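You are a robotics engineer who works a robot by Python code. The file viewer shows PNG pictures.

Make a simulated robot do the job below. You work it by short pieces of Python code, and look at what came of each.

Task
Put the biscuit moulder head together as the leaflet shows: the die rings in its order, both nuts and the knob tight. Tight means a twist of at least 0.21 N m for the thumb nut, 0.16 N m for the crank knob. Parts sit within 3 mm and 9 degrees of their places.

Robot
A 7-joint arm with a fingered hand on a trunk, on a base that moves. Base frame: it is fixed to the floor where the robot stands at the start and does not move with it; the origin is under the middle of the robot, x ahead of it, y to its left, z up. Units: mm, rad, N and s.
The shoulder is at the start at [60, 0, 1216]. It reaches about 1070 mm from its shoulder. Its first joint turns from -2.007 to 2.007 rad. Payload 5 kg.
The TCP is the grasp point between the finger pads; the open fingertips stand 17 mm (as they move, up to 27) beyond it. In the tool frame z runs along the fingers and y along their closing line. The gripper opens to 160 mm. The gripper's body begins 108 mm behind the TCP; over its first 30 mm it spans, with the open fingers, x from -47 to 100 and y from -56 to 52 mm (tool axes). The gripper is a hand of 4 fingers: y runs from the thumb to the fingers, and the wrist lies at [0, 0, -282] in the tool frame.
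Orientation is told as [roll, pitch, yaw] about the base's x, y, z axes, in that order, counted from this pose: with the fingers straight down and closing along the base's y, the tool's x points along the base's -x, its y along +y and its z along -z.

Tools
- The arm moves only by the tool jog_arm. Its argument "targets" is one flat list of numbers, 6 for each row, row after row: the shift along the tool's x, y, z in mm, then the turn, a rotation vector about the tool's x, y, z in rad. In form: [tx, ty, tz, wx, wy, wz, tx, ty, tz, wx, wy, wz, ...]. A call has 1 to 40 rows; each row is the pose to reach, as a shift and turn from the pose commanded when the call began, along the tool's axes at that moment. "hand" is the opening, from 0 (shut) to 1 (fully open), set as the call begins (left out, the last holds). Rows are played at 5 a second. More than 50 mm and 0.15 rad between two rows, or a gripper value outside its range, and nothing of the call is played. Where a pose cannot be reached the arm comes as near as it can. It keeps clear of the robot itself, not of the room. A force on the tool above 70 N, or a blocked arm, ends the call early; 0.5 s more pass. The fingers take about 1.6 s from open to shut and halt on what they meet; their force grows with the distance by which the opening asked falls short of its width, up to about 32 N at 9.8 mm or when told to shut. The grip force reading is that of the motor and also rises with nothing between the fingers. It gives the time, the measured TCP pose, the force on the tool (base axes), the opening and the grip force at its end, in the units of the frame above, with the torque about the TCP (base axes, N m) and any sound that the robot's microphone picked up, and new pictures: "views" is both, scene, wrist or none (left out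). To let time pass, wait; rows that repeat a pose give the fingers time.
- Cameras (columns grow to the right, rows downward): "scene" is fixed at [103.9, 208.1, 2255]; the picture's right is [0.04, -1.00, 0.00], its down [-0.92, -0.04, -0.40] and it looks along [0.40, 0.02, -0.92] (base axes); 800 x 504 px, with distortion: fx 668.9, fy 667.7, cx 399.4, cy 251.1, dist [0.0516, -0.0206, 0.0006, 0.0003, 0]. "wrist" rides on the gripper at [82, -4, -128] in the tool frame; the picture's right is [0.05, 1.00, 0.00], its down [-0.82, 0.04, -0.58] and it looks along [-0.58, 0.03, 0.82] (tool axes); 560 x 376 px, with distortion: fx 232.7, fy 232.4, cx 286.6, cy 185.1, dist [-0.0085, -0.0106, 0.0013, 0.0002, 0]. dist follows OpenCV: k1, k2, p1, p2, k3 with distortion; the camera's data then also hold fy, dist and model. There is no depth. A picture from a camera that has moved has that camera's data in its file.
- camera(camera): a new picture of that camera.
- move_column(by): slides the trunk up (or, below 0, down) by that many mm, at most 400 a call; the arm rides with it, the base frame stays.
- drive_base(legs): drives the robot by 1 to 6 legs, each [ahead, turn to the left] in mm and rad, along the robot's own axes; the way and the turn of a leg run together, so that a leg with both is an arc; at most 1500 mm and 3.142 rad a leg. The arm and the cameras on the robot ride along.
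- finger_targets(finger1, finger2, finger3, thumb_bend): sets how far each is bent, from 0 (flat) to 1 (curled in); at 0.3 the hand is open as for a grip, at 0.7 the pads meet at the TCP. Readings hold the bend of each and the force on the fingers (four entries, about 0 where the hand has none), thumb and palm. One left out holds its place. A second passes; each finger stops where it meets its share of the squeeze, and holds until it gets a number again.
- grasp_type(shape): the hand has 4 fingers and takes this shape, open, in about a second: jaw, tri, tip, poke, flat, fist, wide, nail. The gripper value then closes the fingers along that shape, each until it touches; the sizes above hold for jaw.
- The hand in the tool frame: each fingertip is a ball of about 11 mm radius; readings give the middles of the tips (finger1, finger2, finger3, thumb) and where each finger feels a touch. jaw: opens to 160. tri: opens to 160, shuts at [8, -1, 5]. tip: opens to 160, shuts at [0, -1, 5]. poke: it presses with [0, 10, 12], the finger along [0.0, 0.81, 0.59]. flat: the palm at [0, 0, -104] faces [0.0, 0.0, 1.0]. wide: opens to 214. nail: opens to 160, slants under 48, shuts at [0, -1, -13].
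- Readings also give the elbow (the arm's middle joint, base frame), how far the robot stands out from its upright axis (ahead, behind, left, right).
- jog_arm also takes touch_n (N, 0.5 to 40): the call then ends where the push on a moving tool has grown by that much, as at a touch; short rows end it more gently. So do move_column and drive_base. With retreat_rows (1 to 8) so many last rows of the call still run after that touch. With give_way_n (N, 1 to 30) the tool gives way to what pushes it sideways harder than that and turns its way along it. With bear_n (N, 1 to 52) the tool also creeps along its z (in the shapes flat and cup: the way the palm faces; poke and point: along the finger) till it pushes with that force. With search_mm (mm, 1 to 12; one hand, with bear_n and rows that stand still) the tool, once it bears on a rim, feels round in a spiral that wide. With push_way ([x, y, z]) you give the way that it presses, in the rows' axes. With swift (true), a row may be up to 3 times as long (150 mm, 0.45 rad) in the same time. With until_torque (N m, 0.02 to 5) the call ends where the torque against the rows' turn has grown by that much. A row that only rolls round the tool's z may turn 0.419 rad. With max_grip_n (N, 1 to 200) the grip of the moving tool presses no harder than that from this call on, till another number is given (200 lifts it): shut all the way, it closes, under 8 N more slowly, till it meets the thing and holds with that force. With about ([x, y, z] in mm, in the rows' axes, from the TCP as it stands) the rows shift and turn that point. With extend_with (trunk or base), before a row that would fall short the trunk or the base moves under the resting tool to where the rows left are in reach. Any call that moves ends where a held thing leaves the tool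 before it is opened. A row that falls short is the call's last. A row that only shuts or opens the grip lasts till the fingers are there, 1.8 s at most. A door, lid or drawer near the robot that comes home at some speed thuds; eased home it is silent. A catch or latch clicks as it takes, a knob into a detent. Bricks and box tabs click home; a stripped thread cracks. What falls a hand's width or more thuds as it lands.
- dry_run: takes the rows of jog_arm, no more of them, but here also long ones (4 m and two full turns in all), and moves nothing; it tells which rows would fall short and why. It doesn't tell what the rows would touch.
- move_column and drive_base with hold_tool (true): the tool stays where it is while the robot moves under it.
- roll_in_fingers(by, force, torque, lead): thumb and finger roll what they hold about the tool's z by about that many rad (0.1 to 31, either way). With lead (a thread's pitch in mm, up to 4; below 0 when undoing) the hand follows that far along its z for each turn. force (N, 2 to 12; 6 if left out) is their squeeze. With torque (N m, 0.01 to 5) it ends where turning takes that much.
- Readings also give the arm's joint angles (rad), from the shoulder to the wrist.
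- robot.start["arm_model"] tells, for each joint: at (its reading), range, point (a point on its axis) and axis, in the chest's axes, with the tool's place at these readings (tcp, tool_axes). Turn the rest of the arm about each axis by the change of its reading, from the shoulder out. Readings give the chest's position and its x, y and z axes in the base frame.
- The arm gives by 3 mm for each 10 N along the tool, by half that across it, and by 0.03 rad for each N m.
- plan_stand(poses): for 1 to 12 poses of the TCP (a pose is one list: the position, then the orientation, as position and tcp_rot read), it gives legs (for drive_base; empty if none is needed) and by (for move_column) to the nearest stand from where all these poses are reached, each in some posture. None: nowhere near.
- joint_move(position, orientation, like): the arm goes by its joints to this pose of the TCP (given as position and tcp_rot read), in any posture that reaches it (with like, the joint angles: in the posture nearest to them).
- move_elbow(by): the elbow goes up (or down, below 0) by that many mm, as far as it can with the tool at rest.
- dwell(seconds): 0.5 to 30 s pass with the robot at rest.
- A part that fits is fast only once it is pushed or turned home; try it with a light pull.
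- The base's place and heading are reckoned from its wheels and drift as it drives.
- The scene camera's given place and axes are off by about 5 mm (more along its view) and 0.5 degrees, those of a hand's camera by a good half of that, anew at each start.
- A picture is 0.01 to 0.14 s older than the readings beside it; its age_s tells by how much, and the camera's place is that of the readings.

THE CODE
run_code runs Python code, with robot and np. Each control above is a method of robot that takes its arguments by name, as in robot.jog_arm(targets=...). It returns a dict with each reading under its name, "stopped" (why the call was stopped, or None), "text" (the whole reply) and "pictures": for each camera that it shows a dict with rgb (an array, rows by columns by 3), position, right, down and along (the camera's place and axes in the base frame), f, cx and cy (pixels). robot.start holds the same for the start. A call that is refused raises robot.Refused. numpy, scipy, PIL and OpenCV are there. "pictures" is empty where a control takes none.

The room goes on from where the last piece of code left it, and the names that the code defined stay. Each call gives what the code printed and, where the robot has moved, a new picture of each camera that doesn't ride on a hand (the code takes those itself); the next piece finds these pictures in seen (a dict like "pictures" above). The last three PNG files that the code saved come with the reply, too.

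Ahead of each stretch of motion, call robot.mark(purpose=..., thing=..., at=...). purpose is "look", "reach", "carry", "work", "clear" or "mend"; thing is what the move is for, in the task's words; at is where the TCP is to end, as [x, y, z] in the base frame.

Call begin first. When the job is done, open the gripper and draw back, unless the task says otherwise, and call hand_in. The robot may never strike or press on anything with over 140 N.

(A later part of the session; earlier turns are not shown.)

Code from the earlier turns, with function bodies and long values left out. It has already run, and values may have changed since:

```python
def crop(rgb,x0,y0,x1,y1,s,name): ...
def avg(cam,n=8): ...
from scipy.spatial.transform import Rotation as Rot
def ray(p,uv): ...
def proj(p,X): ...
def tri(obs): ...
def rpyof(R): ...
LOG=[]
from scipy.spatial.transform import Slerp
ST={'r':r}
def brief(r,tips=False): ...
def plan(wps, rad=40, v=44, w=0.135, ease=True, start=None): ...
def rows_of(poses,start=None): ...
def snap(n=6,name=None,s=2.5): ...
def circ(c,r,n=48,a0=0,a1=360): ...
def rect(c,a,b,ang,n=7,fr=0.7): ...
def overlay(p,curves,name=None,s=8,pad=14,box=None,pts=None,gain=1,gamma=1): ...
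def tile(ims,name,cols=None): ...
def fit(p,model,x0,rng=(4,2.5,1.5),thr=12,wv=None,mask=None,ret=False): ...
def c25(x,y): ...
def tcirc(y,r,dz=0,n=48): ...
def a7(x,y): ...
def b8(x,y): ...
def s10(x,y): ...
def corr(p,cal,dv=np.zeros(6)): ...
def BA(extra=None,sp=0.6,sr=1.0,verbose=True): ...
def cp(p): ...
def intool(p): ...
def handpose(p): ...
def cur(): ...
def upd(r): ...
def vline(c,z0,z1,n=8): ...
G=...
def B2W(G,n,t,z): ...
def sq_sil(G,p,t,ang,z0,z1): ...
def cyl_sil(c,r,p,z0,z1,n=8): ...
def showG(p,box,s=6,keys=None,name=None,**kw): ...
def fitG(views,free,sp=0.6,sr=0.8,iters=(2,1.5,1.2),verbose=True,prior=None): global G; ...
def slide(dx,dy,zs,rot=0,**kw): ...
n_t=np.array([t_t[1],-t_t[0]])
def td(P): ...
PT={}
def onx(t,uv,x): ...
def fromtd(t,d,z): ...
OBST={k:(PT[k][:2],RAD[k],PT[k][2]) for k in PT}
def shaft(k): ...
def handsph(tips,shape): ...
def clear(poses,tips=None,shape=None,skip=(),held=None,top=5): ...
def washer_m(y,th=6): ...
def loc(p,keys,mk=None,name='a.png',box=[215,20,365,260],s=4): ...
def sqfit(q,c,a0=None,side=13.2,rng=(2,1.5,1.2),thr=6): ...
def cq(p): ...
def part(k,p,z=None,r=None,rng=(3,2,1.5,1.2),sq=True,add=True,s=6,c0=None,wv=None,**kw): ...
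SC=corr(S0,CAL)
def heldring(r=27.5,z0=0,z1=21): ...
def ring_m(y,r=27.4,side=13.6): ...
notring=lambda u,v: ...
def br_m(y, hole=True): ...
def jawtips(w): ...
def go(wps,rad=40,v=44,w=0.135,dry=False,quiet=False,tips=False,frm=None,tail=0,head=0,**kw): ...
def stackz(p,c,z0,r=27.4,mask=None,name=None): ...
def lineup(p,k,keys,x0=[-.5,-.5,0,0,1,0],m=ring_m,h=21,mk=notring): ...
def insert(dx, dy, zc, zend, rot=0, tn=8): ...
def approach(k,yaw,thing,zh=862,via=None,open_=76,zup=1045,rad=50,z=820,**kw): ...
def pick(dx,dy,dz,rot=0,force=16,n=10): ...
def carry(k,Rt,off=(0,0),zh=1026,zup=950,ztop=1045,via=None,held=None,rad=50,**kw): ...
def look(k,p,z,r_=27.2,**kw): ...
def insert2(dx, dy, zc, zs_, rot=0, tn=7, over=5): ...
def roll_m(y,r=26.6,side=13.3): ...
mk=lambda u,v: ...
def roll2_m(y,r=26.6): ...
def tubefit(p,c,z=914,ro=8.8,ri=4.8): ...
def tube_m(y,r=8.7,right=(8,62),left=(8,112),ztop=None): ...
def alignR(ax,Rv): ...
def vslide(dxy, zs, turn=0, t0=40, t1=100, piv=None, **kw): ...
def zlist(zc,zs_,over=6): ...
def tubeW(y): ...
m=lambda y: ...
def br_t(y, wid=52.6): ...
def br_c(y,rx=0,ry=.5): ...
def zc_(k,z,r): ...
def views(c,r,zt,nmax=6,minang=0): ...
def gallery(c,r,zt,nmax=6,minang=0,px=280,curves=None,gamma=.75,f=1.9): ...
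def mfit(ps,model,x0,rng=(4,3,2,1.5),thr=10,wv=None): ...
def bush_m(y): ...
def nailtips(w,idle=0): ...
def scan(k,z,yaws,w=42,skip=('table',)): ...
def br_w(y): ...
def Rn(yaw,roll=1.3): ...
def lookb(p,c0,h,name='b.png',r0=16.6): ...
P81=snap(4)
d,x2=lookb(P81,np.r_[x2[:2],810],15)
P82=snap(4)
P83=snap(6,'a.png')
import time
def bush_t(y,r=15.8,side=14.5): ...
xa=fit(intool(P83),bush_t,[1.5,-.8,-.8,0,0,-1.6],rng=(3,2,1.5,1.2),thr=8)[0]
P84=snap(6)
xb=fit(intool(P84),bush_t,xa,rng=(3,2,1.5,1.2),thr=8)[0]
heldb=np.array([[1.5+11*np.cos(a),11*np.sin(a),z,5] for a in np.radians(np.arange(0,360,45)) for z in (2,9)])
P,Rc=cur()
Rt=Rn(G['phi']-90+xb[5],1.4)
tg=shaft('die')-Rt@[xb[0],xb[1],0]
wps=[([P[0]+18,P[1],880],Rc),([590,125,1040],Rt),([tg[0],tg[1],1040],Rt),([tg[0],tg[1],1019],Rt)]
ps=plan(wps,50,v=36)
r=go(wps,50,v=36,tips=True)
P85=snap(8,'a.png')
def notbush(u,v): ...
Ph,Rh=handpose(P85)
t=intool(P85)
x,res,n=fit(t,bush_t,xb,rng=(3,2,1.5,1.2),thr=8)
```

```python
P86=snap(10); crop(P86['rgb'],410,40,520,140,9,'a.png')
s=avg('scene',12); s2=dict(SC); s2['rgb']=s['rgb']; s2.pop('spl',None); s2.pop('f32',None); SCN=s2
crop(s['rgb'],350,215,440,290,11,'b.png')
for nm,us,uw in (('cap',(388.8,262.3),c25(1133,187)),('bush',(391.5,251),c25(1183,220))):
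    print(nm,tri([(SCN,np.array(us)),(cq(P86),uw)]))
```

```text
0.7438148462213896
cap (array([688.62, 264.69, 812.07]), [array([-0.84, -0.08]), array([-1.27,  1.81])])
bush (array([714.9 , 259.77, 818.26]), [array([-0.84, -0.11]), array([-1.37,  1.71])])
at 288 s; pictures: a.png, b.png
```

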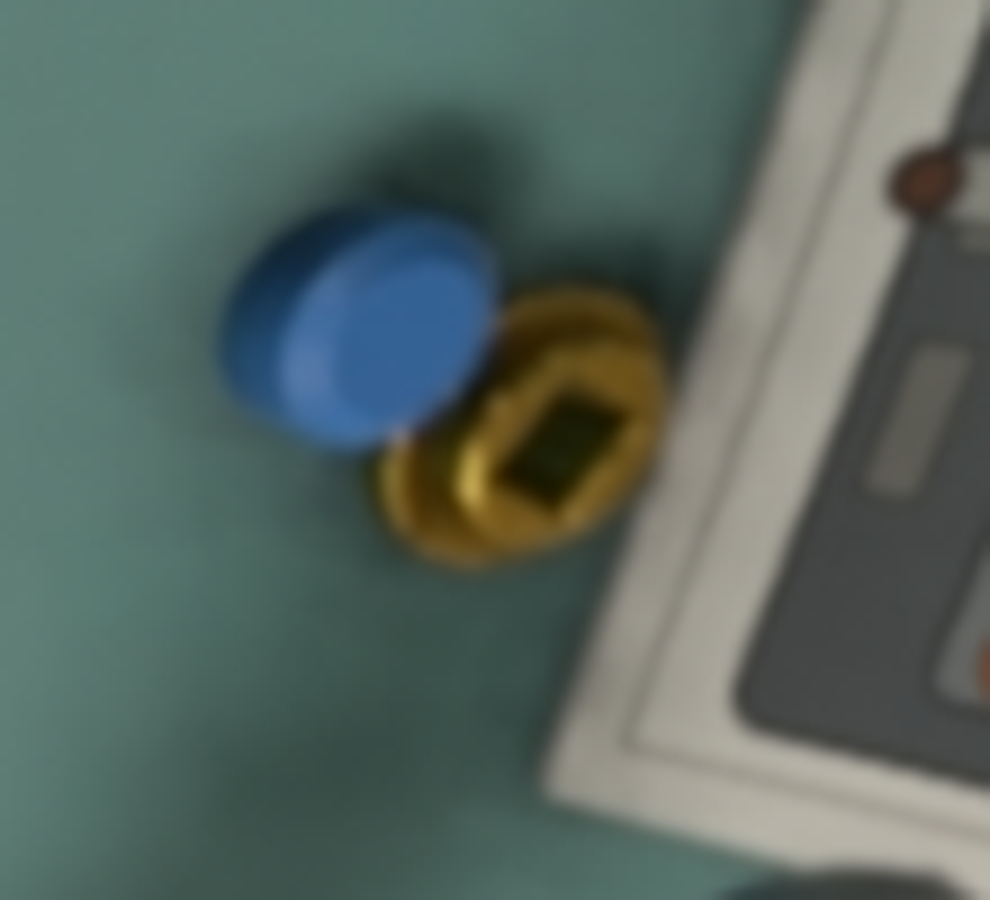

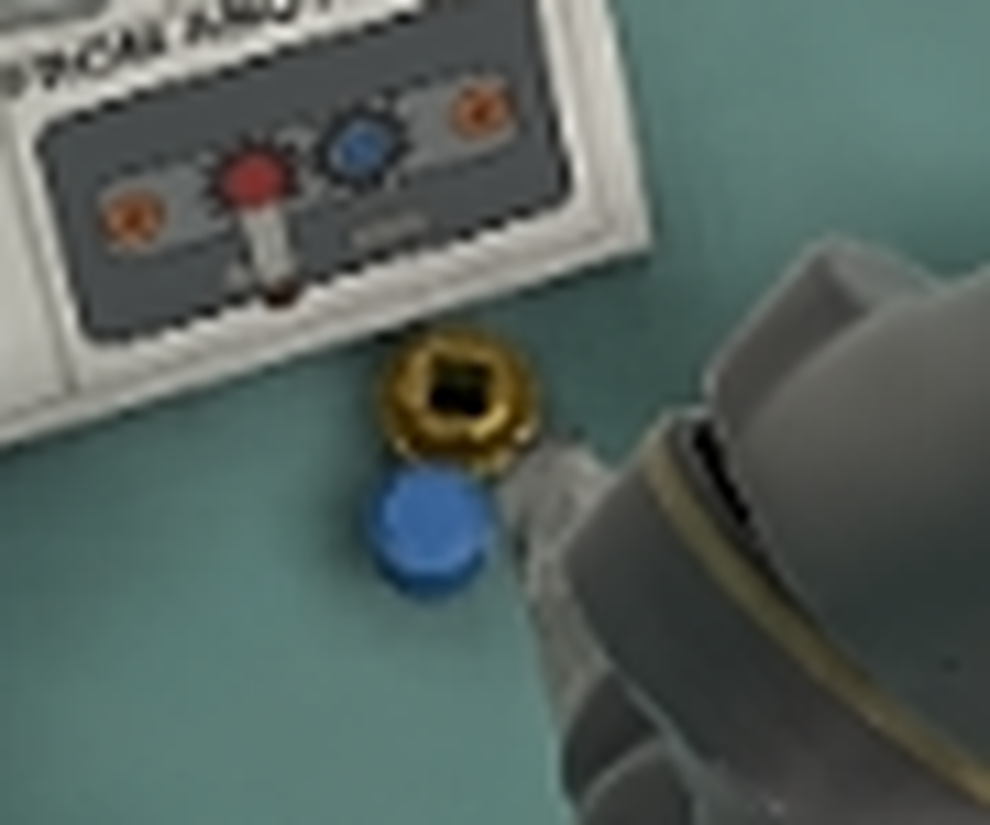

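```python
print(robot.start['arm_model'] if isinstance(robot.start['arm_model'],str) else {k:(v if k!='joints' else [(j['range']) for j in v]) for k,v in robot.start['arm_model'].items()} if isinstance(robot.start['arm_model'],dict) else robot.start['arm_model'])
xs,res,n=fit(SCN,lambda y:circ([y[0],y[1],801],y[2],40),[714,259,16.6],rng=(2,1.5,1.2),thr=8,mask=lambda X:X[:,0]>704); print('flange',xs,res,n)
xq,res,n=fit(SCN,lambda y:rect([y[0],y[1],815.5],y[2],y[2],y[3],n=5,fr=.6),[714,259,13.6,10],rng=(2,1.5,1.2),thr=8); print('hole',xq,res,n)
xc,res,n=fit(SCN,lambda y:circ([y[0],y[1],812],y[2],40),[689,264,12.6],rng=(2,1.5,1.2),thr=8); print('cap',xc,res,n)
xc0,res,n=fit(SC,lambda y:circ([y[0],y[1],812],y[2],40),[689,264,12.6],rng=(2,1.5,1.2),thr=8); print('cap at start',xc0,res,n)
print(td(xs[:2]),td(xc[:2]))
L=np.array([fromtd(t_,350,797) for t_ in np.linspace(-69,60,20)])
q=cq(P86)
cv=[circ([xs[0],xs[1],801],16.75,40)[0],circ([xs[0],xs[1],815.5],12.7,40)[0],circ([xc[0],xc[1],812],12.6,40)[0],L]
tile([overlay(SCN,cv,None,12,box=[360,225,420,280]),overlay(q,cv,None,7,box=[415,45,515,140])],'a.png')
for l in LOG:
    if l['shape']=='fingers': print(l['t'],l['bend'],l['fingertips'],l['finger forces'])
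```

```text
{'at': [0.56776, 0.30072, -0.02793, 1.897, -0.28798, 1.10532, -2.47086], 'range': [[-1.95477, 1.95477], [-0.31416, 2.70526], [-2.56563, 2.56563], [0.03491, 2.56563], [-2.86234, 2.86234], [-2.86234, 2.86234], [-3.00197, 3.00197]], 'point': [[60.0, 0.0, -99.9], [60.0, 0.0, 0.1], [88.9, -18.5, 110.9], [187.8, -82.8, 357.9], [291.2, -153.2, 316.1], [469.9, -275.5, 159.3], [469.9, -275.5, 89.3]], 'axis': [[0.0, 0.0, -1.0], [0.5378, 0.8431, 0.0], [0.2497, -0.1593, 0.9551], [0.56, 0.8284, -0.0083], [0.6683, -0.4576, -0.5865], [0.6788, 0.5384, -0.4994], [0.0006, 0.0006, -1.0]], 'slides': [False, False, False, False, False, False, False], 'tcp': [470.1, -275.3, -122.4], 'tool_axes': [[-1.0, 0.0002, -0.0006], [0.0002, 1.0, 0.0006], [0.0006, 0.0006, -1.0]]}
flange [719.52 260.31  12.62] 0.2447448641383902 33
hole [718.95 258.5   13.14  -1.96] 0.052995901859183306 20
cap [689.99 261.43  12.17] 0.3538955686597836 39
cap at start [689.58 262.15  11.19] 0.10277254118272935 40
[-15.58 327.1 ] [ -3.92 299.93]
195.5 [0.71, 0.65, 0.68, 0.68] [[29.9, 9.0, 3.9], [-0.3, 17.9, 7.2], [-29.7, 15.2, 4.5], [-0.4, -15.4, 3.2]] [0.0, 8.0, 0.0, 0.0, 7.5, 0.0]
198.2 [0.7, 0.65, 0.67, 0.68] [[29.7, 10.4, 3.4], [-0.3, 17.9, 7.2], [-30.1, 17.1, 5.8], [-0.4, -15.4, 3.2]] [0.1, 7.5, 0.1, 0.1, 7.4, 0.0]
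199.1 [0.7, 0.65, 0.67, 0.68] [[29.7, 10.4, 3.4], [-0.3, 17.9, 7.2], [-30.1, 17.1, 5.8], [-0.4, -15.4, 3.2]] [0.0, 7.5, 0.0, 0.1, 7.5, 0.0]
206.9 [0.7, 0.65, 0.67, 0.68] [[29.7, 10.4, 3.4], [-0.3, 17.9, 7.2], [-30.1, 17.1, 5.8], [-0.4, -15.4, 3.2]] [0.0, 8.5, 0.1, 0.0, 8.5, 0.0]
253.6 [0.09, 0.62, 0.0, 0.47] [[30.1, 114.4, -6.0], [0.4, 33.6, -10.9], [-29.9, 126.0, -15.8], [-0.1, -36.8, -10.4]] [0.0, 0.4, 0.0, 0.0, 0.0, 0.1]
255.7 [0.0, 0.62, 0.01, 0.46] [[30.8, 124.6, -14.8], [0.4, 33.6, -10.9], [-30.1, 124.4, -16.4], [-0.1, -37.8, -10.5]] [0.1, 0.3, 0.0, 0.0, 1.2, 0.1]
at 288 s; pictures: a.png
```

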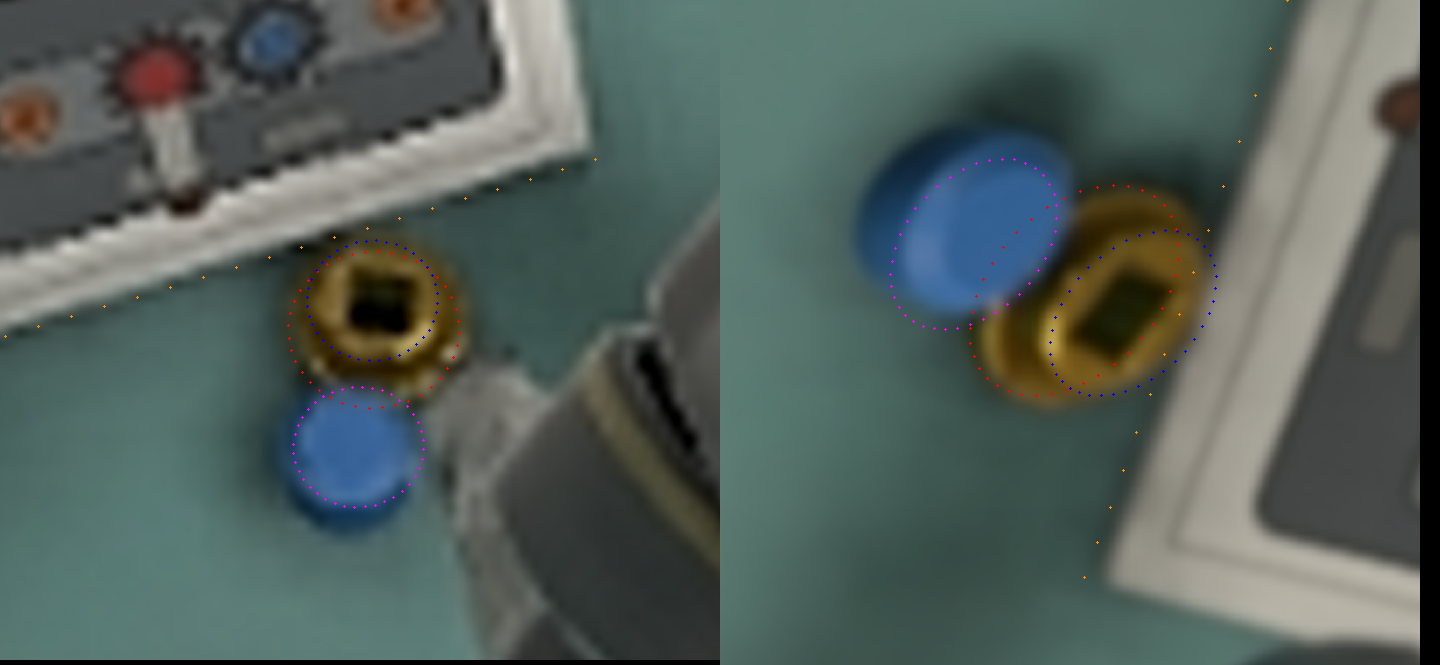

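```python
def RY(a): return Rot.from_euler('y',a,degrees=True).as_matrix()
def RZ(a): return Rot.from_euler('z',a,degrees=True).as_matrix()
BU=np.array([718.5,258.6,814.3]); PIN=np.array([0,-1,5.])
PT['cap']=np.array([689.3,263.3,812]); OBST['cap']=(PT['cap'][:2],13,817)
OBST['peg1']=(np.array([639.,375.]),5,830); OBST['peg2']=(np.array([612.,440.]),5,830)
TT=[[30,124.5,-15],[0,33,6],[-30,124.5,-15],[0,-35,4]]
Rk=Rn(19,2.5)@RY(-38); Pk=BU-Rk@PIN; nn=np.r_[n_t,0]
P,Rc=cur()
Rm=Slerp([0,1],Rot.from_matrix([Rc,Rk]))([0.6])[0].as_matrix()
wps=[([610,225,940],Rm),(Pk+[0,0,75]-30*nn,Rk),(Pk+[0,0,34]-6*nn,Rk)]
ps=plan(wps,40); print(len(ps),clear(ps,TT,'tip',top=6))
print('at grip',clear(ps+[(Pk,Rk)],TT,'tip',top=6))
SET=np.array([615,285,799.3+17.5]); Rs=Rn(-161,7)@RY(52); Ps=SET-Rs@PIN
print('bush axis after',Rs@Rk.T@[0,0,1.])
def rollposes(P0,Ra,P1,Rb,n=9,lift=45):
    out=[]
    D=Rot.from_matrix((Ra@RZ(180)).T@Rb).as_rotvec()
    for i in range(1,n+1):
        f=i/n; out.append((P0+(P1-P0)*f+[0,0,lift*np.sin(np.pi*f)],Ra@RZ(180*f)@Rot.from_rotvec(D*f).as_matrix()))
    return out
wp2=[(Pk+[0,0,40]-15*nn,Rk)]+rollposes(Pk+[0,0,62]-45*nn,Rk,Ps+[0,0,45],Rs,6,25)+[(Ps+[0,0,12],Rs)]
ps2=plan(wp2,15,start=(Pk,Rk)); print(len(ps2),clear(ps+[(Pk,Rk)]+ps2+[(Ps,Rs)],TT,'tip',top=8))
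allp=ps[1::2]+[(Pk,Rk)]+ps2[1::2]+[(Ps,Rs)]
print(len(allp),robot.dry_run(targets=rows_of(allp))['text'])
```

```text
16 [('peg1', (11.1, 15, 6)), ('cap', (24.6, 15, 12)), ('table', (36.6, 15, 24)), ('leaf', (38.9, 15, 12)), ('B8', (49.7, 12, 28)), ('sL', (58.7, 13, 28))]
at grip [('peg1', (-5.5, 16, 6)), ('table', (2.6, 16, 24)), ('cap', (9.4, 16, 12)), ('leaf', (16.6, 16, 12)), ('plate', (48.5, 16, 28)), ('B8', (49.7, 12, 28))]
bush axis after [-0.93 -0.37  0.01]
26 [('peg1', (-5.5, 16, 6)), ('table', (2.3, 43, 24)), ('gearR', (2.4, 43, 27)), ('cap', (8.0, 17, 12)), ('leaf', (16.6, 16, 12)), ('plate', (19.4, 43, 18)), ('B8', (38.0, 38, 18)), ('sL', (46.9, 38, 18))]
23 would fall short: row 16, 17, 18 (row 16: joint 4 at its end (1 is at the shoulder); short by 2.0 mm and 0.07 rad; another posture of the arm reaches the last pose; with extend_with the robot looks for a place from which the rows are in reach)
fingertips at the last pose, as now bent (base frame): [[656.0, 173.0, 866.0], [604.0, 274.0, 827.0], [623.0, 155.0, 820.0], [595.0, 294.0, 826.0]]
at 288 s; pictures: scene
```

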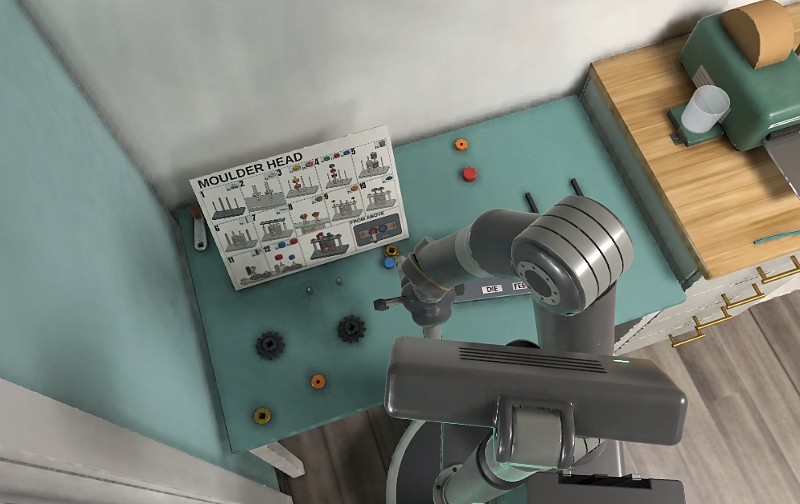

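```python
def clr(P_,R_,tips,shape='tip',skip=('table',),top=3,held=None):
    c0=ST['cR']; ST['P']=np.array(P_,float); ST['cR']=R_
    o=clear([(np.array(P_,float),R_)],tips,shape,skip=skip,top=top,held=held); ST.pop('P'); ST['cR']=c0; return [(a,b[0],b[2]) for a,b in o]
for yaw in (2,5,8,11,14,19,26,30,34,38,42):
    R_=Rn(yaw,2.5)@RY(-38); print(yaw,clr(BU-R_@PIN,R_,TT))
ims=gallery([639,375],10,812,6,30,curves=[np.array([[639,375,z] for z in (797,807,817,827)])],f=2.4); tile(ims,'a.png',6)
best=[]
for x_ in range(590,700,15):
  for y_ in range(215,320,15):
    for yaw in (-180,-170,-160,-150,-140,-130):
        R_=Rn(yaw,7)@RY(52); P_=np.array([x_,y_,816.8])-R_@PIN
        o=clr(P_,R_,TT,top=1,held=np.array([[0,0,8,22]])); W=P_+R_@[0,0,-282]+[0,0,60]
        best.append((min(o[0][1],25)+min(np.linalg.norm(W-[296,-43,1216])-330,20),x_,y_,yaw,o,np.linalg.norm(W-[296,-43,1216]).round()))
best.sort(key=lambda a:-a[0]); print(*best[:10],sep='\n')
```

```text
2 [('leaf', -6.4, 18), ('peg1', 9.4, 8), ('cap', 17.0, 12)]
5 [('leaf', -1.2, 18), ('peg1', 4.0, 8), ('cap', 15.7, 12)]
8 [('peg1', -0.1, 8), ('leaf', 4.1, 18), ('cap', 14.4, 12)]
11 [('peg1', -2.0, 8), ('leaf', 9.5, 18), ('cap', 13.1, 12)]
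14 [('peg1', -3.3, 7), ('cap', 11.7, 12), ('leaf', 14.1, 12)]
19 [('peg1', -5.5, 6), ('cap', 9.4, 12), ('leaf', 16.6, 12)]
26 [('peg1', 4.9, 6), ('cap', 6.1, 12), ('leaf', 14.5, 24)]
30 [('cap', 4.1, 12), ('leaf', 12.5, 24), ('peg1', 13.4, 6)]
34 [('cap', 2.1, 12), ('leaf', 10.4, 24), ('peg1', 17.8, 18)]
38 [('cap', 0.1, 12), ('leaf', 8.4, 24), ('peg1', 15.8, 18)]
42 [('cap', -1.9, 12), ('leaf', 6.5, 24), ('peg1', 16.0, 18)]
(42.9, 635, 290, -180, [('cap', 22.9, 30)], np.float64(406.0))
(38.7, 635, 305, -170, [('gearR', 18.7, 28)], np.float64(384.0))
(38.5, 620, 305, -180, [('gearR', 18.5, 28)], np.float64(415.0))
(37.8, 635, 275, -180, [('plate', 17.8, 18)], np.float64(393.0))
(35.6, 635, 290, -170, [('gearR', 15.6, 28)], np.float64(372.0))
(34.3, 635, 305, -180, [('peg1', 14.3, 26)], np.float64(419.0))
(33.7, 620, 290, -180, [('gearR', 13.7, 28)], np.float64(402.0))
(np.float64(32.46010671370742), 605, 230, -180, [('gearR', 16.3, 28)], np.float64(346.0))
(31.9, 620, 275, -180, [('gearR', 11.9, 28)], np.float64(389.0))
(30.3, 635, 275, -170, [('plate', 10.3, 18)], np.float64(359.0))
at 288 s; pictures: a.png
```

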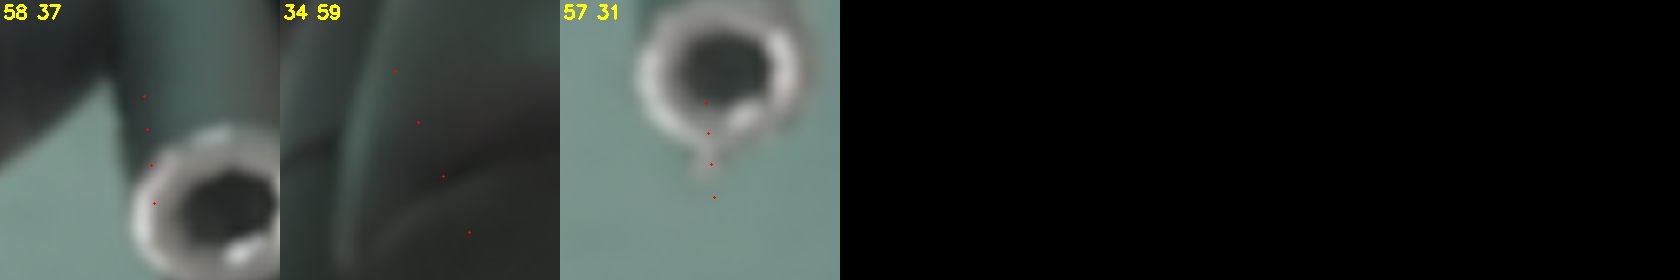

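```python
OBST['peg1']=(np.array([639.,375.]),4.5,824); OBST['peg2']=(np.array([612.,440.]),4.5,824)
Rk=Rn(27,2.5)@RY(-38); Pk=BU-Rk@PIN; nn=np.array([np.cos(np.radians(27)),np.sin(np.radians(27)),0])
Rm=Slerp([0,1],Rot.from_matrix([Rc,Rk]))([0.6])[0].as_matrix()
wps=[([625,228,940],Rm),(Pk+[0,0,75]-20*nn,Rk),(Pk+[0,0,34]-4*nn,Rk)]
ps=plan(wps,40); print(len(ps),clear(ps+[(Pk,Rk)],TT,'tip',top=6))
SET=np.array([632,292,799.3+17.5]); Rs=Rn(-180,7)@RY(52); Ps=SET-Rs@PIN
wp2=[(Pk+[0,0,40]-8*nn,Rk)]+rollposes(Pk+[0,0,60]-30*nn,Rk,Ps+[0,0,45],Rs,6,15)+[(Ps+[0,0,12],Rs)]
ps2=plan(wp2,15,start=(Pk,Rk)); print(len(ps2),clear(ps+[(Pk,Rk)]+ps2+[(Ps,Rs)],TT,'tip',top=8))
allp=ps[1::2]+[(Pk,Rk)]+ps2[1::2]+[(Ps,Rs)]
d=robot.dry_run(targets=rows_of(allp)); print(d['text'])
if 'every row is in reach' in d['text']:
    robot.mark(purpose='mend',thing='fallen brass bush',at=[float(v) for v in Pk])
    r=upd(robot.finger_targets(finger1=0.,finger2=.59,finger3=0.,thumb_bend=.58)); brief(r,True)
    r=go(wps,40,tips=True,max_grip_n=11)
    P87=snap(8,'a.png')
```

```text
17 [('table', (2.6, 17, 24)), ('cap', (5.6, 17, 12)), ('peg1', (7.5, 17, 6)), ('leaf', (14.0, 17, 24)), ('B8', (46.3, 13, 28)), ('plate', (46.6, 17, 28))]
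29 [('table', (2.3, 47, 24)), ('cap', (5.6, 17, 12)), ('peg1', (7.5, 17, 6)), ('leaf', (14.0, 17, 24)), ('gearR', (23.5, 47, 28)), ('plate', (34.6, 47, 18)), ('B8', (39.9, 40, 18)), ('sL', (48.7, 40, 18))]
would fall short: row 19, 20, 21, 22, 23, 24 (row 19: the arm would meet the robot's body; short by 7.0 mm and 0.314 rad; another posture of the arm reaches the last pose; with extend_with the robot looks for a place from which the rows are in reach)
fingertips at the last pose, as now bent (base frame): [[635.0, 173.0, 866.0], [618.0, 285.0, 827.0], [597.0, 166.0, 820.0], [616.0, 307.0, 825.0]]
at 288 s; pictures: scene
```

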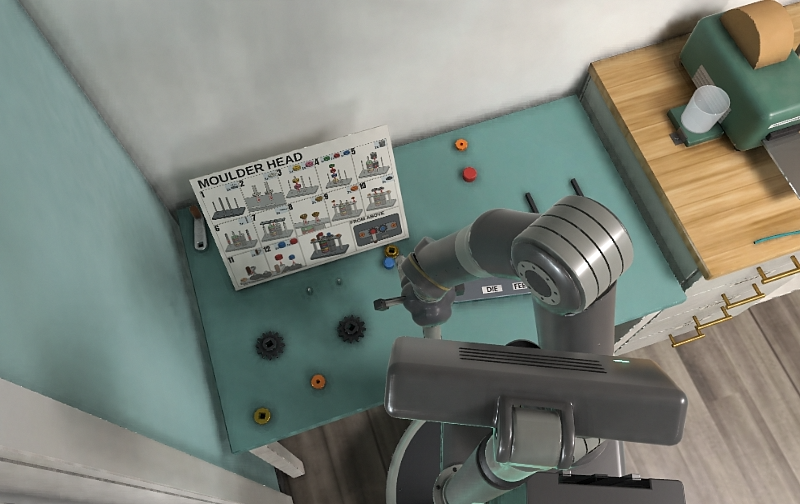

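```python
best=[]
for x_ in range(470,700,20):
  for y_ in range(150,480,20):
    if td([x_,y_])[1]<110: continue
    for yaw in range(30,200,15):
        R_=Rn(yaw,7)@RY(52); P_=np.array([x_,y_,816.8])-R_@PIN
        o=clr(P_,R_,TT,top=1,held=np.array([[0,0,8,30],[0,0,-25,30]]))
        if o[0][1]>12: best.append((x_,y_,yaw,o[0][:2]))
print(len(best))
import collections
for yaw in range(30,200,15):
    b=[a for a in best if a[2]==yaw]; b.sort(key=lambda a:-min(a[3][1],25)+np.hypot(a[0]-650,a[1]-260)/10); print(yaw,len(b),b[:3])
```

```text
245
30 1 [(530, 150, 30, ('plate', 12.9))]
45 2 [(530, 170, 45, ('gearR', 17.8)), (550, 170, 45, ('gearR', 12.4))]
60 11 [(550, 170, 60, ('gearR', 25.1)), (530, 170, 60, ('gearR', 29.2)), (570, 170, 60, ('plate', 20.5))]
75 20 [(570, 170, 75, ('plate', 26.0)), (610, 190, 75, ('gearR', 19.7)), (550, 170, 75, ('plate', 32.2))]
90 26 [(650, 190, 90, ('cap', 22.8)), (590, 190, 90, ('cap', 27.9)), (570, 190, 90, ('gearR', 30.8))]
105 29 [(590, 210, 105, ('cap', 28.6)), (570, 230, 105, ('gearR', 27.0)), (590, 190, 105, ('cap', 30.7))]
120 30 [(610, 230, 120, ('cap', 23.3)), (590, 230, 120, ('gearR', 33.6)), (610, 210, 120, ('cap', 24.4))]
135 30 [(610, 250, 135, ('cap', 32.0)), (610, 230, 135, ('cap', 31.6)), (610, 210, 135, ('gearR', 33.8))]
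150 28 [(610, 250, 150, ('gearR', 30.0)), (610, 230, 150, ('gearR', 33.3)), (610, 210, 150, ('gearR', 38.5))]
165 28 [(610, 230, 165, ('gearR', 26.5)), (630, 230, 165, ('plate', 23.3)), (630, 210, 165, ('plate', 26.6))]
180 22 [(590, 210, 180, ('gearR', 25.1)), (630, 290, 180, ('cap', 19.4)), (590, 190, 180, ('plate', 26.0))]
195 18 [(570, 210, 195, ('plate', 24.7)), (570, 190, 195, ('plate', 28.1)), (550, 210, 195, ('gearR', 40.7))]
at 288 s; pictures: none, as the robot has not moved
```

```python
def sweep(Pa,Ra,Pb,Rb,yaw0,yaw1,n=6,lift=20):
    # keep the lean mostly, turn about the vertical; pitch goes from -38 to +52
    out=[]; S=Slerp([0,1],Rot.from_matrix([Ra,Rb]))
    for i in range(1,n+1):
        f=i/n; out.append((Pa+(Pb-Pa)*f+[0,0,lift*np.sin(np.pi*f)],S([f])[0].as_matrix()))
    return out
for (x_,y_,yaw) in ((590,190,90),(570,190,90),(590,210,105),(590,230,120),(610,250,135),(610,250,150)):
    SET=np.array([x_,y_,816.8]); Rs=Rn(yaw,7)@RY(52); Ps=SET-Rs@PIN
    wp2=[(Pk+[0,0,40]-8*nn,Rk)]+sweep(Pk+[0,0,65]-30*nn,Rk,Ps+[0,0,55],Rs,27,yaw)+[(Ps+[0,0,12],Rs)]
    ps2=plan(wp2,15,start=(Pk,Rk)); c=clear([(Pk+[0,0,60],Rk)]+ps2[2:]+[(Ps,Rs)],TT,'tip',top=4,skip=('table',))
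    allp=ps[1::2]+[(Pk,Rk)]+ps2[1::2]+[(Ps,Rs)]
    print(x_,y_,yaw,len(ps2),c,'\n    ',robot.dry_run(targets=rows_of(allp))['text'].split('\n')[0][:200])
```

```text
590 190 90 18 [('cap', (27.9, 17, 28)), ('gearR', (28.7, 17, 23)), ('leaf', (44.2, 0, 24)), ('B8', (44.6, 0, 28))] 
     every row is in reach
570 190 90 18 [('gearR', (30.8, 17, 23)), ('cap', (41.8, 17, 28)), ('leaf', (44.2, 0, 24)), ('B8', (44.6, 0, 28))] 
     every row is in reach
590 210 105 19 [('cap', (28.6, 18, 28)), ('gearR', (30.6, 18, 23)), ('leaf', (44.2, 0, 24)), ('B8', (44.6, 0, 28))] 
     every row is in reach
590 230 120 20 [('gearR', (33.6, 19, 0)), ('cap', (41.9, 1, 12)), ('leaf', (44.2, 0, 24)), ('B8', (44.6, 0, 28))] 
     would fall short: row 17, 18, 19, 20 (row 17: the arm would meet the robot's body; short by 4.0 mm and 1.763 rad; another posture of the arm reaches the last pose; with extend_with the robot looks for
610 250 135 22 [('cap', (32.0, 21, 24)), ('gearR', (33.6, 21, 0)), ('peg1', (36.1, 21, 28)), ('leaf', (44.2, 0, 24))] 
     would fall short: row 17, 18, 19, 20, 21 (row 17: the arm would meet the robot's body; short by 1.0 mm and 0.611 rad; another posture of the arm reaches the last pose; with extend_with the robot looks
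610 250 150 23 [('gearR', (30.0, 8, 18)), ('cap', (38.3, 1, 12)), ('peg1', (42.5, 22, 28)), ('leaf', (44.2, 0, 24))] 
     every row is in reach
at 288 s; pictures: scene
```

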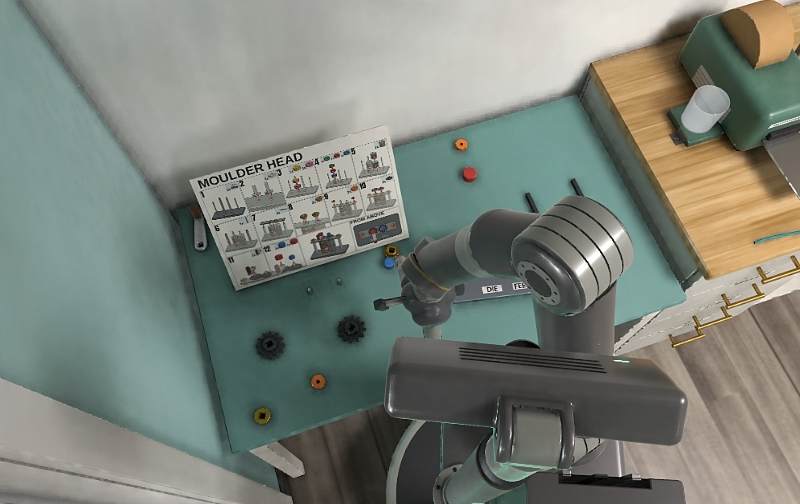

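```python
robot.mark(purpose='mend',thing='fallen brass bush',at=[float(v) for v in Pk])
r=upd(robot.finger_targets(finger1=0.,finger2=.59,finger3=0.,thumb_bend=.58)); brief(r,True)
r=go(wps,40,tips=True,max_grip_n=11)
P87=snap(8,'a.png'); q=cq(P87); Ph,Rh=handpose(P87); print(Ph,np.degrees(rpyof(Rh)),Pk)
cv=[circ([BU[0],BU[1],801.5],16.75,40)[0],circ([BU[0],BU[1],815.5],12,40)[0],circ(np.r_[PT['cap'][:2],812],12.6,40)[0]]
overlay(q,cv,'b.png',8,pad=20,gamma=.7);
```

```text
t 289.1 P [520.3, 176.0, 951.7] rpy [  1.8   0.1 -76.9] F [0.1, -0.3, -0.1] M [0.0, 0.02, -0.01] w 140.6 gf 0.0 q [-0.63  0.23  0.16  2.54 -0.25  0.41  0.59] chestz 1215.9 ['mean force: [0.16, -0.18, 0.05]']
   tips [[29.8, 126.0, -15.9], [0.6, 17.1, -6.1], [-30.3, 125.2, -15.0], [-0.1, -27.2, -6.5]] ff [0.0, 0.0, 0.0, 0.1, 0.0, 0.0] bend [0.0, 0.71, 0.01, 0.57]
t 294.6 P [711.2, 256.4, 850.0] rpy [  2.9 -37.6  25.2] F [0.6, -0.2, -0.1] M [-0.03, 0.01, -0.03] w 153.3 gf 0.1 q [-1.46  1.04 -0.78  2.36 -0.16 -0.86 -0.23] chestz 1217.0 ["joints allow a turn about the tool's z of: [5.76, -1.745]"]
   tips [[29.8, 126.0, -15.9], [0.0, 33.0, 6.3], [-30.3, 125.2, -15.0], [0.4, -37.6, 3.5]] ff [0.0, 0.0, 0.1, 0.1, 0.1, 0.0] bend [0.0, 0.59, 0.01, 0.57]
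[711.39 255.95 849.5 ] [  2.87 -37.88  25.16] [715.38 257.94 818.28]
at 295 s; pictures: scene, a.png, b.png
```

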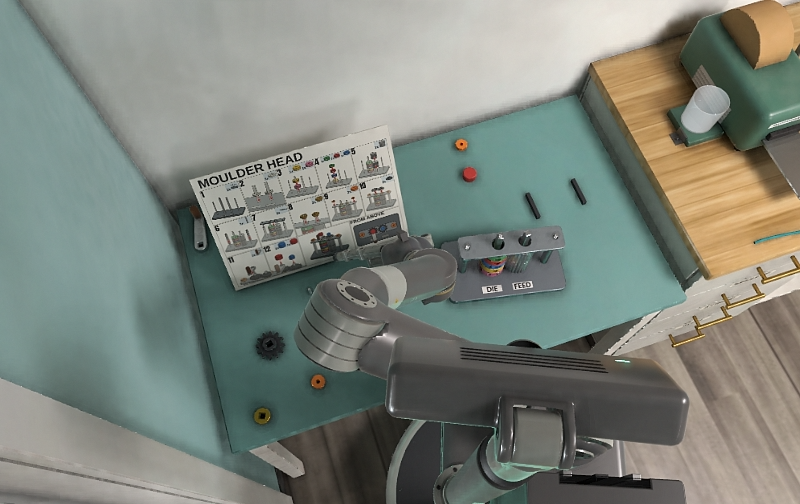

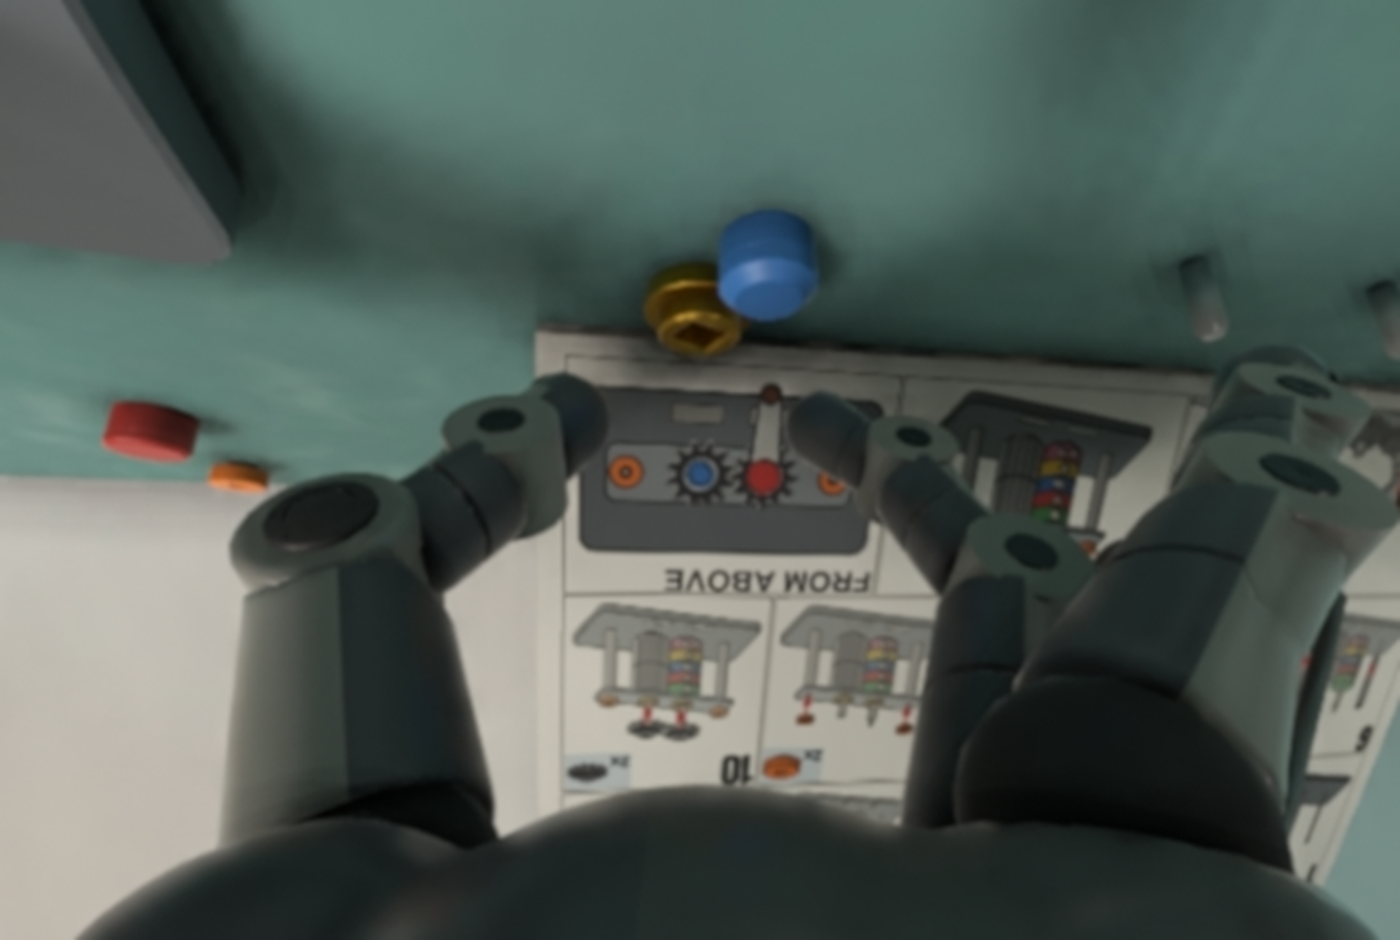

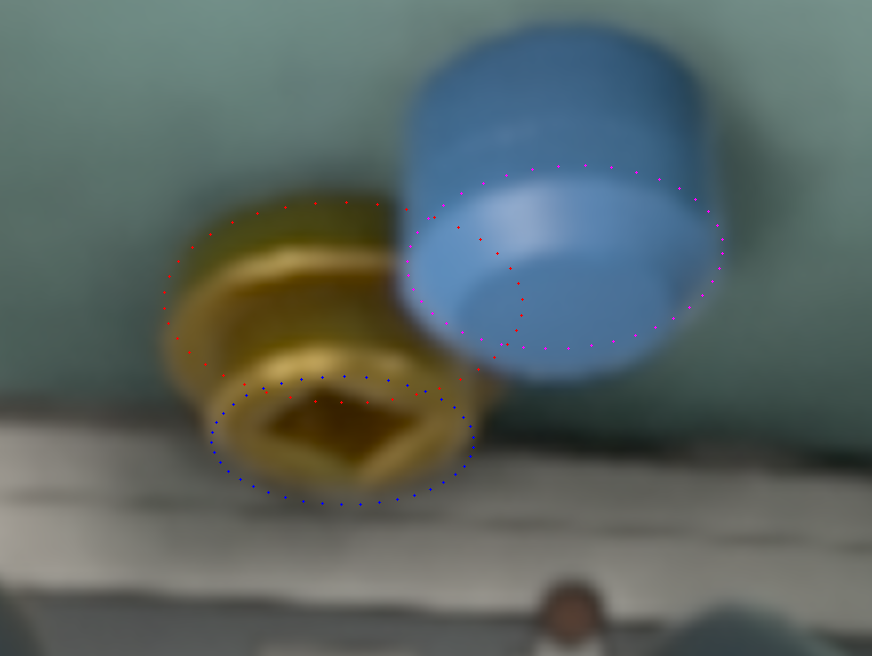

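```python
q=cq(P87); C=q['position']; print('cam',C)
def px(u,v,b): return np.array([b[0]+u/8-.5,b[1]+v/8-.5])
a=np.vstack([proj(q,c) for c in cv]); b=[int(a[:,0].min()-20),int(a[:,1].min()-20)]
dirn=(BU-C)[:2]; D=np.linalg.norm(dirn); dirn/=D
for nm,uv,rr in (('flange bottom near',(345,190),16.2),('flange upper edge near',(335,258),16.5),('body top edge near',(335,362),12.3),('top centre',(343,425),0),('top far',(345,488),-12.2)):
    d=ray(q,px(*uv,b)); out=[]
    for dd in (-4,0,4): s_=(D+dd-rr)/(d[:2]@dirn); out.append(round(float(C[2]+d[2]*s_),1))
    print(nm,out)
d=ray(q,px(343,425,b)); s_=D/(d[:2]@dirn); print('centre',C+d*s_)
for nm,uv in (('flange left',(160,335)),('body left',(203,410)),('body right',(482,420))):
    d=ray(q,px(*uv,b)); s_=D/(d[:2]@dirn); X=C+d*s_; print(nm,np.cross(dirn,X[:2]-BU[:2]).round(1),X[2].round(1))
# cap
dc=(PT['cap']-C)[:2]; Dc=np.linalg.norm(dc); dc/=Dc
for nm,uv,rr in (('cap bottom near',(565,22),12.6),('cap chamfer near',(560,178),12.6),('cap top centre',(565,310),0)):
    d=ray(q,px(*uv,b)); s_=(Dc-rr)/(d[:2]@dc); print(nm,(C+d*s_).round(1))
crop(np.clip((P87['f32']/255)**.6*255,0,255).astype(np.uint8),245,75,335,155,11,'a.png')
```

```text
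cam [582.93 187.68 899.11]
flange bottom near [802.7, 799.8, 796.9]
flange upper edge near [809.5, 806.8, 804.1]
body top edge near [816.7, 814.3, 811.9]
top centre [815.7, 813.4, 811.2]
top far [815.6, 813.6, 811.5]
centre [718.51 258.58 813.44]
flange left -17.1 804.2
body left -12.9 812.0
body right 12.8 812.8
cap bottom near [678.6 256.6 799.1]
cap chamfer near [679.1 255.9 813. ]
cap top centre [689.3 263.2 816.2]
at 295 s; pictures: a.png
```

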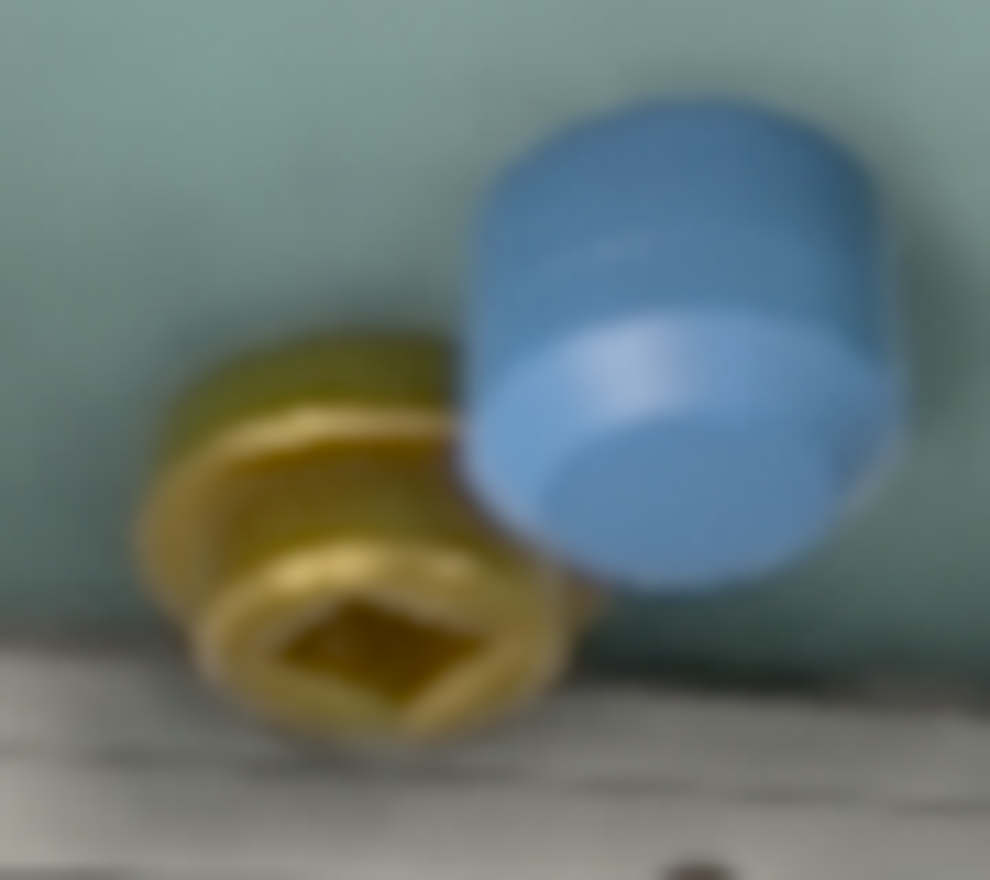

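```python
P,Rc=cur(); ps=[(P+[4.9*min(1,z/14),2.45*min(1,z/14),-z],Rc) for z in (5,10,15,19.5,23.5,26.5,28.5,30,31.2,32.4,33.6)]
r=upd(robot.jog_arm(targets=rows_of(ps),touch_n=2.5)); brief(r,True)
P88=snap(8,'a.png'); q=cq(P88); Ph,Rh=handpose(P88); print(Ph)
tp=np.array(r['fingertips']); balls=[Ph+Rh@tp[i] for i in (1,3)]; print(balls)
cv=[circ([BU[0],BU[1],806],16.75,40)[0],circ([BU[0],BU[1],813.5],12.5,40)[0],np.array(balls),np.linspace(*balls,15)]
overlay(q,cv,'b.png',9,pad=22,gamma=.6);
```

```text
t 297.2 P [714.7, 259.1, 821.2] rpy [  2.9 -37.8  25.3] F [-1.1, 0.4, 1.1] M [-0.05, -0.05, 0.01] w 154.0 gf 1.0 q [-1.43  1.12 -0.74  2.31 -0.1  -0.89 -0.24] chestz 1217.0 ['touch: [-, -, -, [8.5, -44.0, 19.0]]', "joints allow a turn about the tool's z of: [5.76, -1.745]", "stopped in row 11: the force on the tool changed by as much as was asked; the commanded pose now lies on the row's line, as far along as the tool got"]
   tips [[29.8, 126.0, -15.9], [0.0, 33.0, 6.3], [-30.3, 125.2, -15.0], [-0.1, -38.8, 3.4]] ff [0.0, 0.0, 0.0, 0.0, 2.3, 0.0] bend [0.0, 0.59, 0.01, 0.57]
[715.45 259.3  820.9 ]
[array([703.87, 290.63, 817.31]), array([734.87, 225.81, 816.65])]
at 297 s; pictures: scene, a.png, b.png
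```

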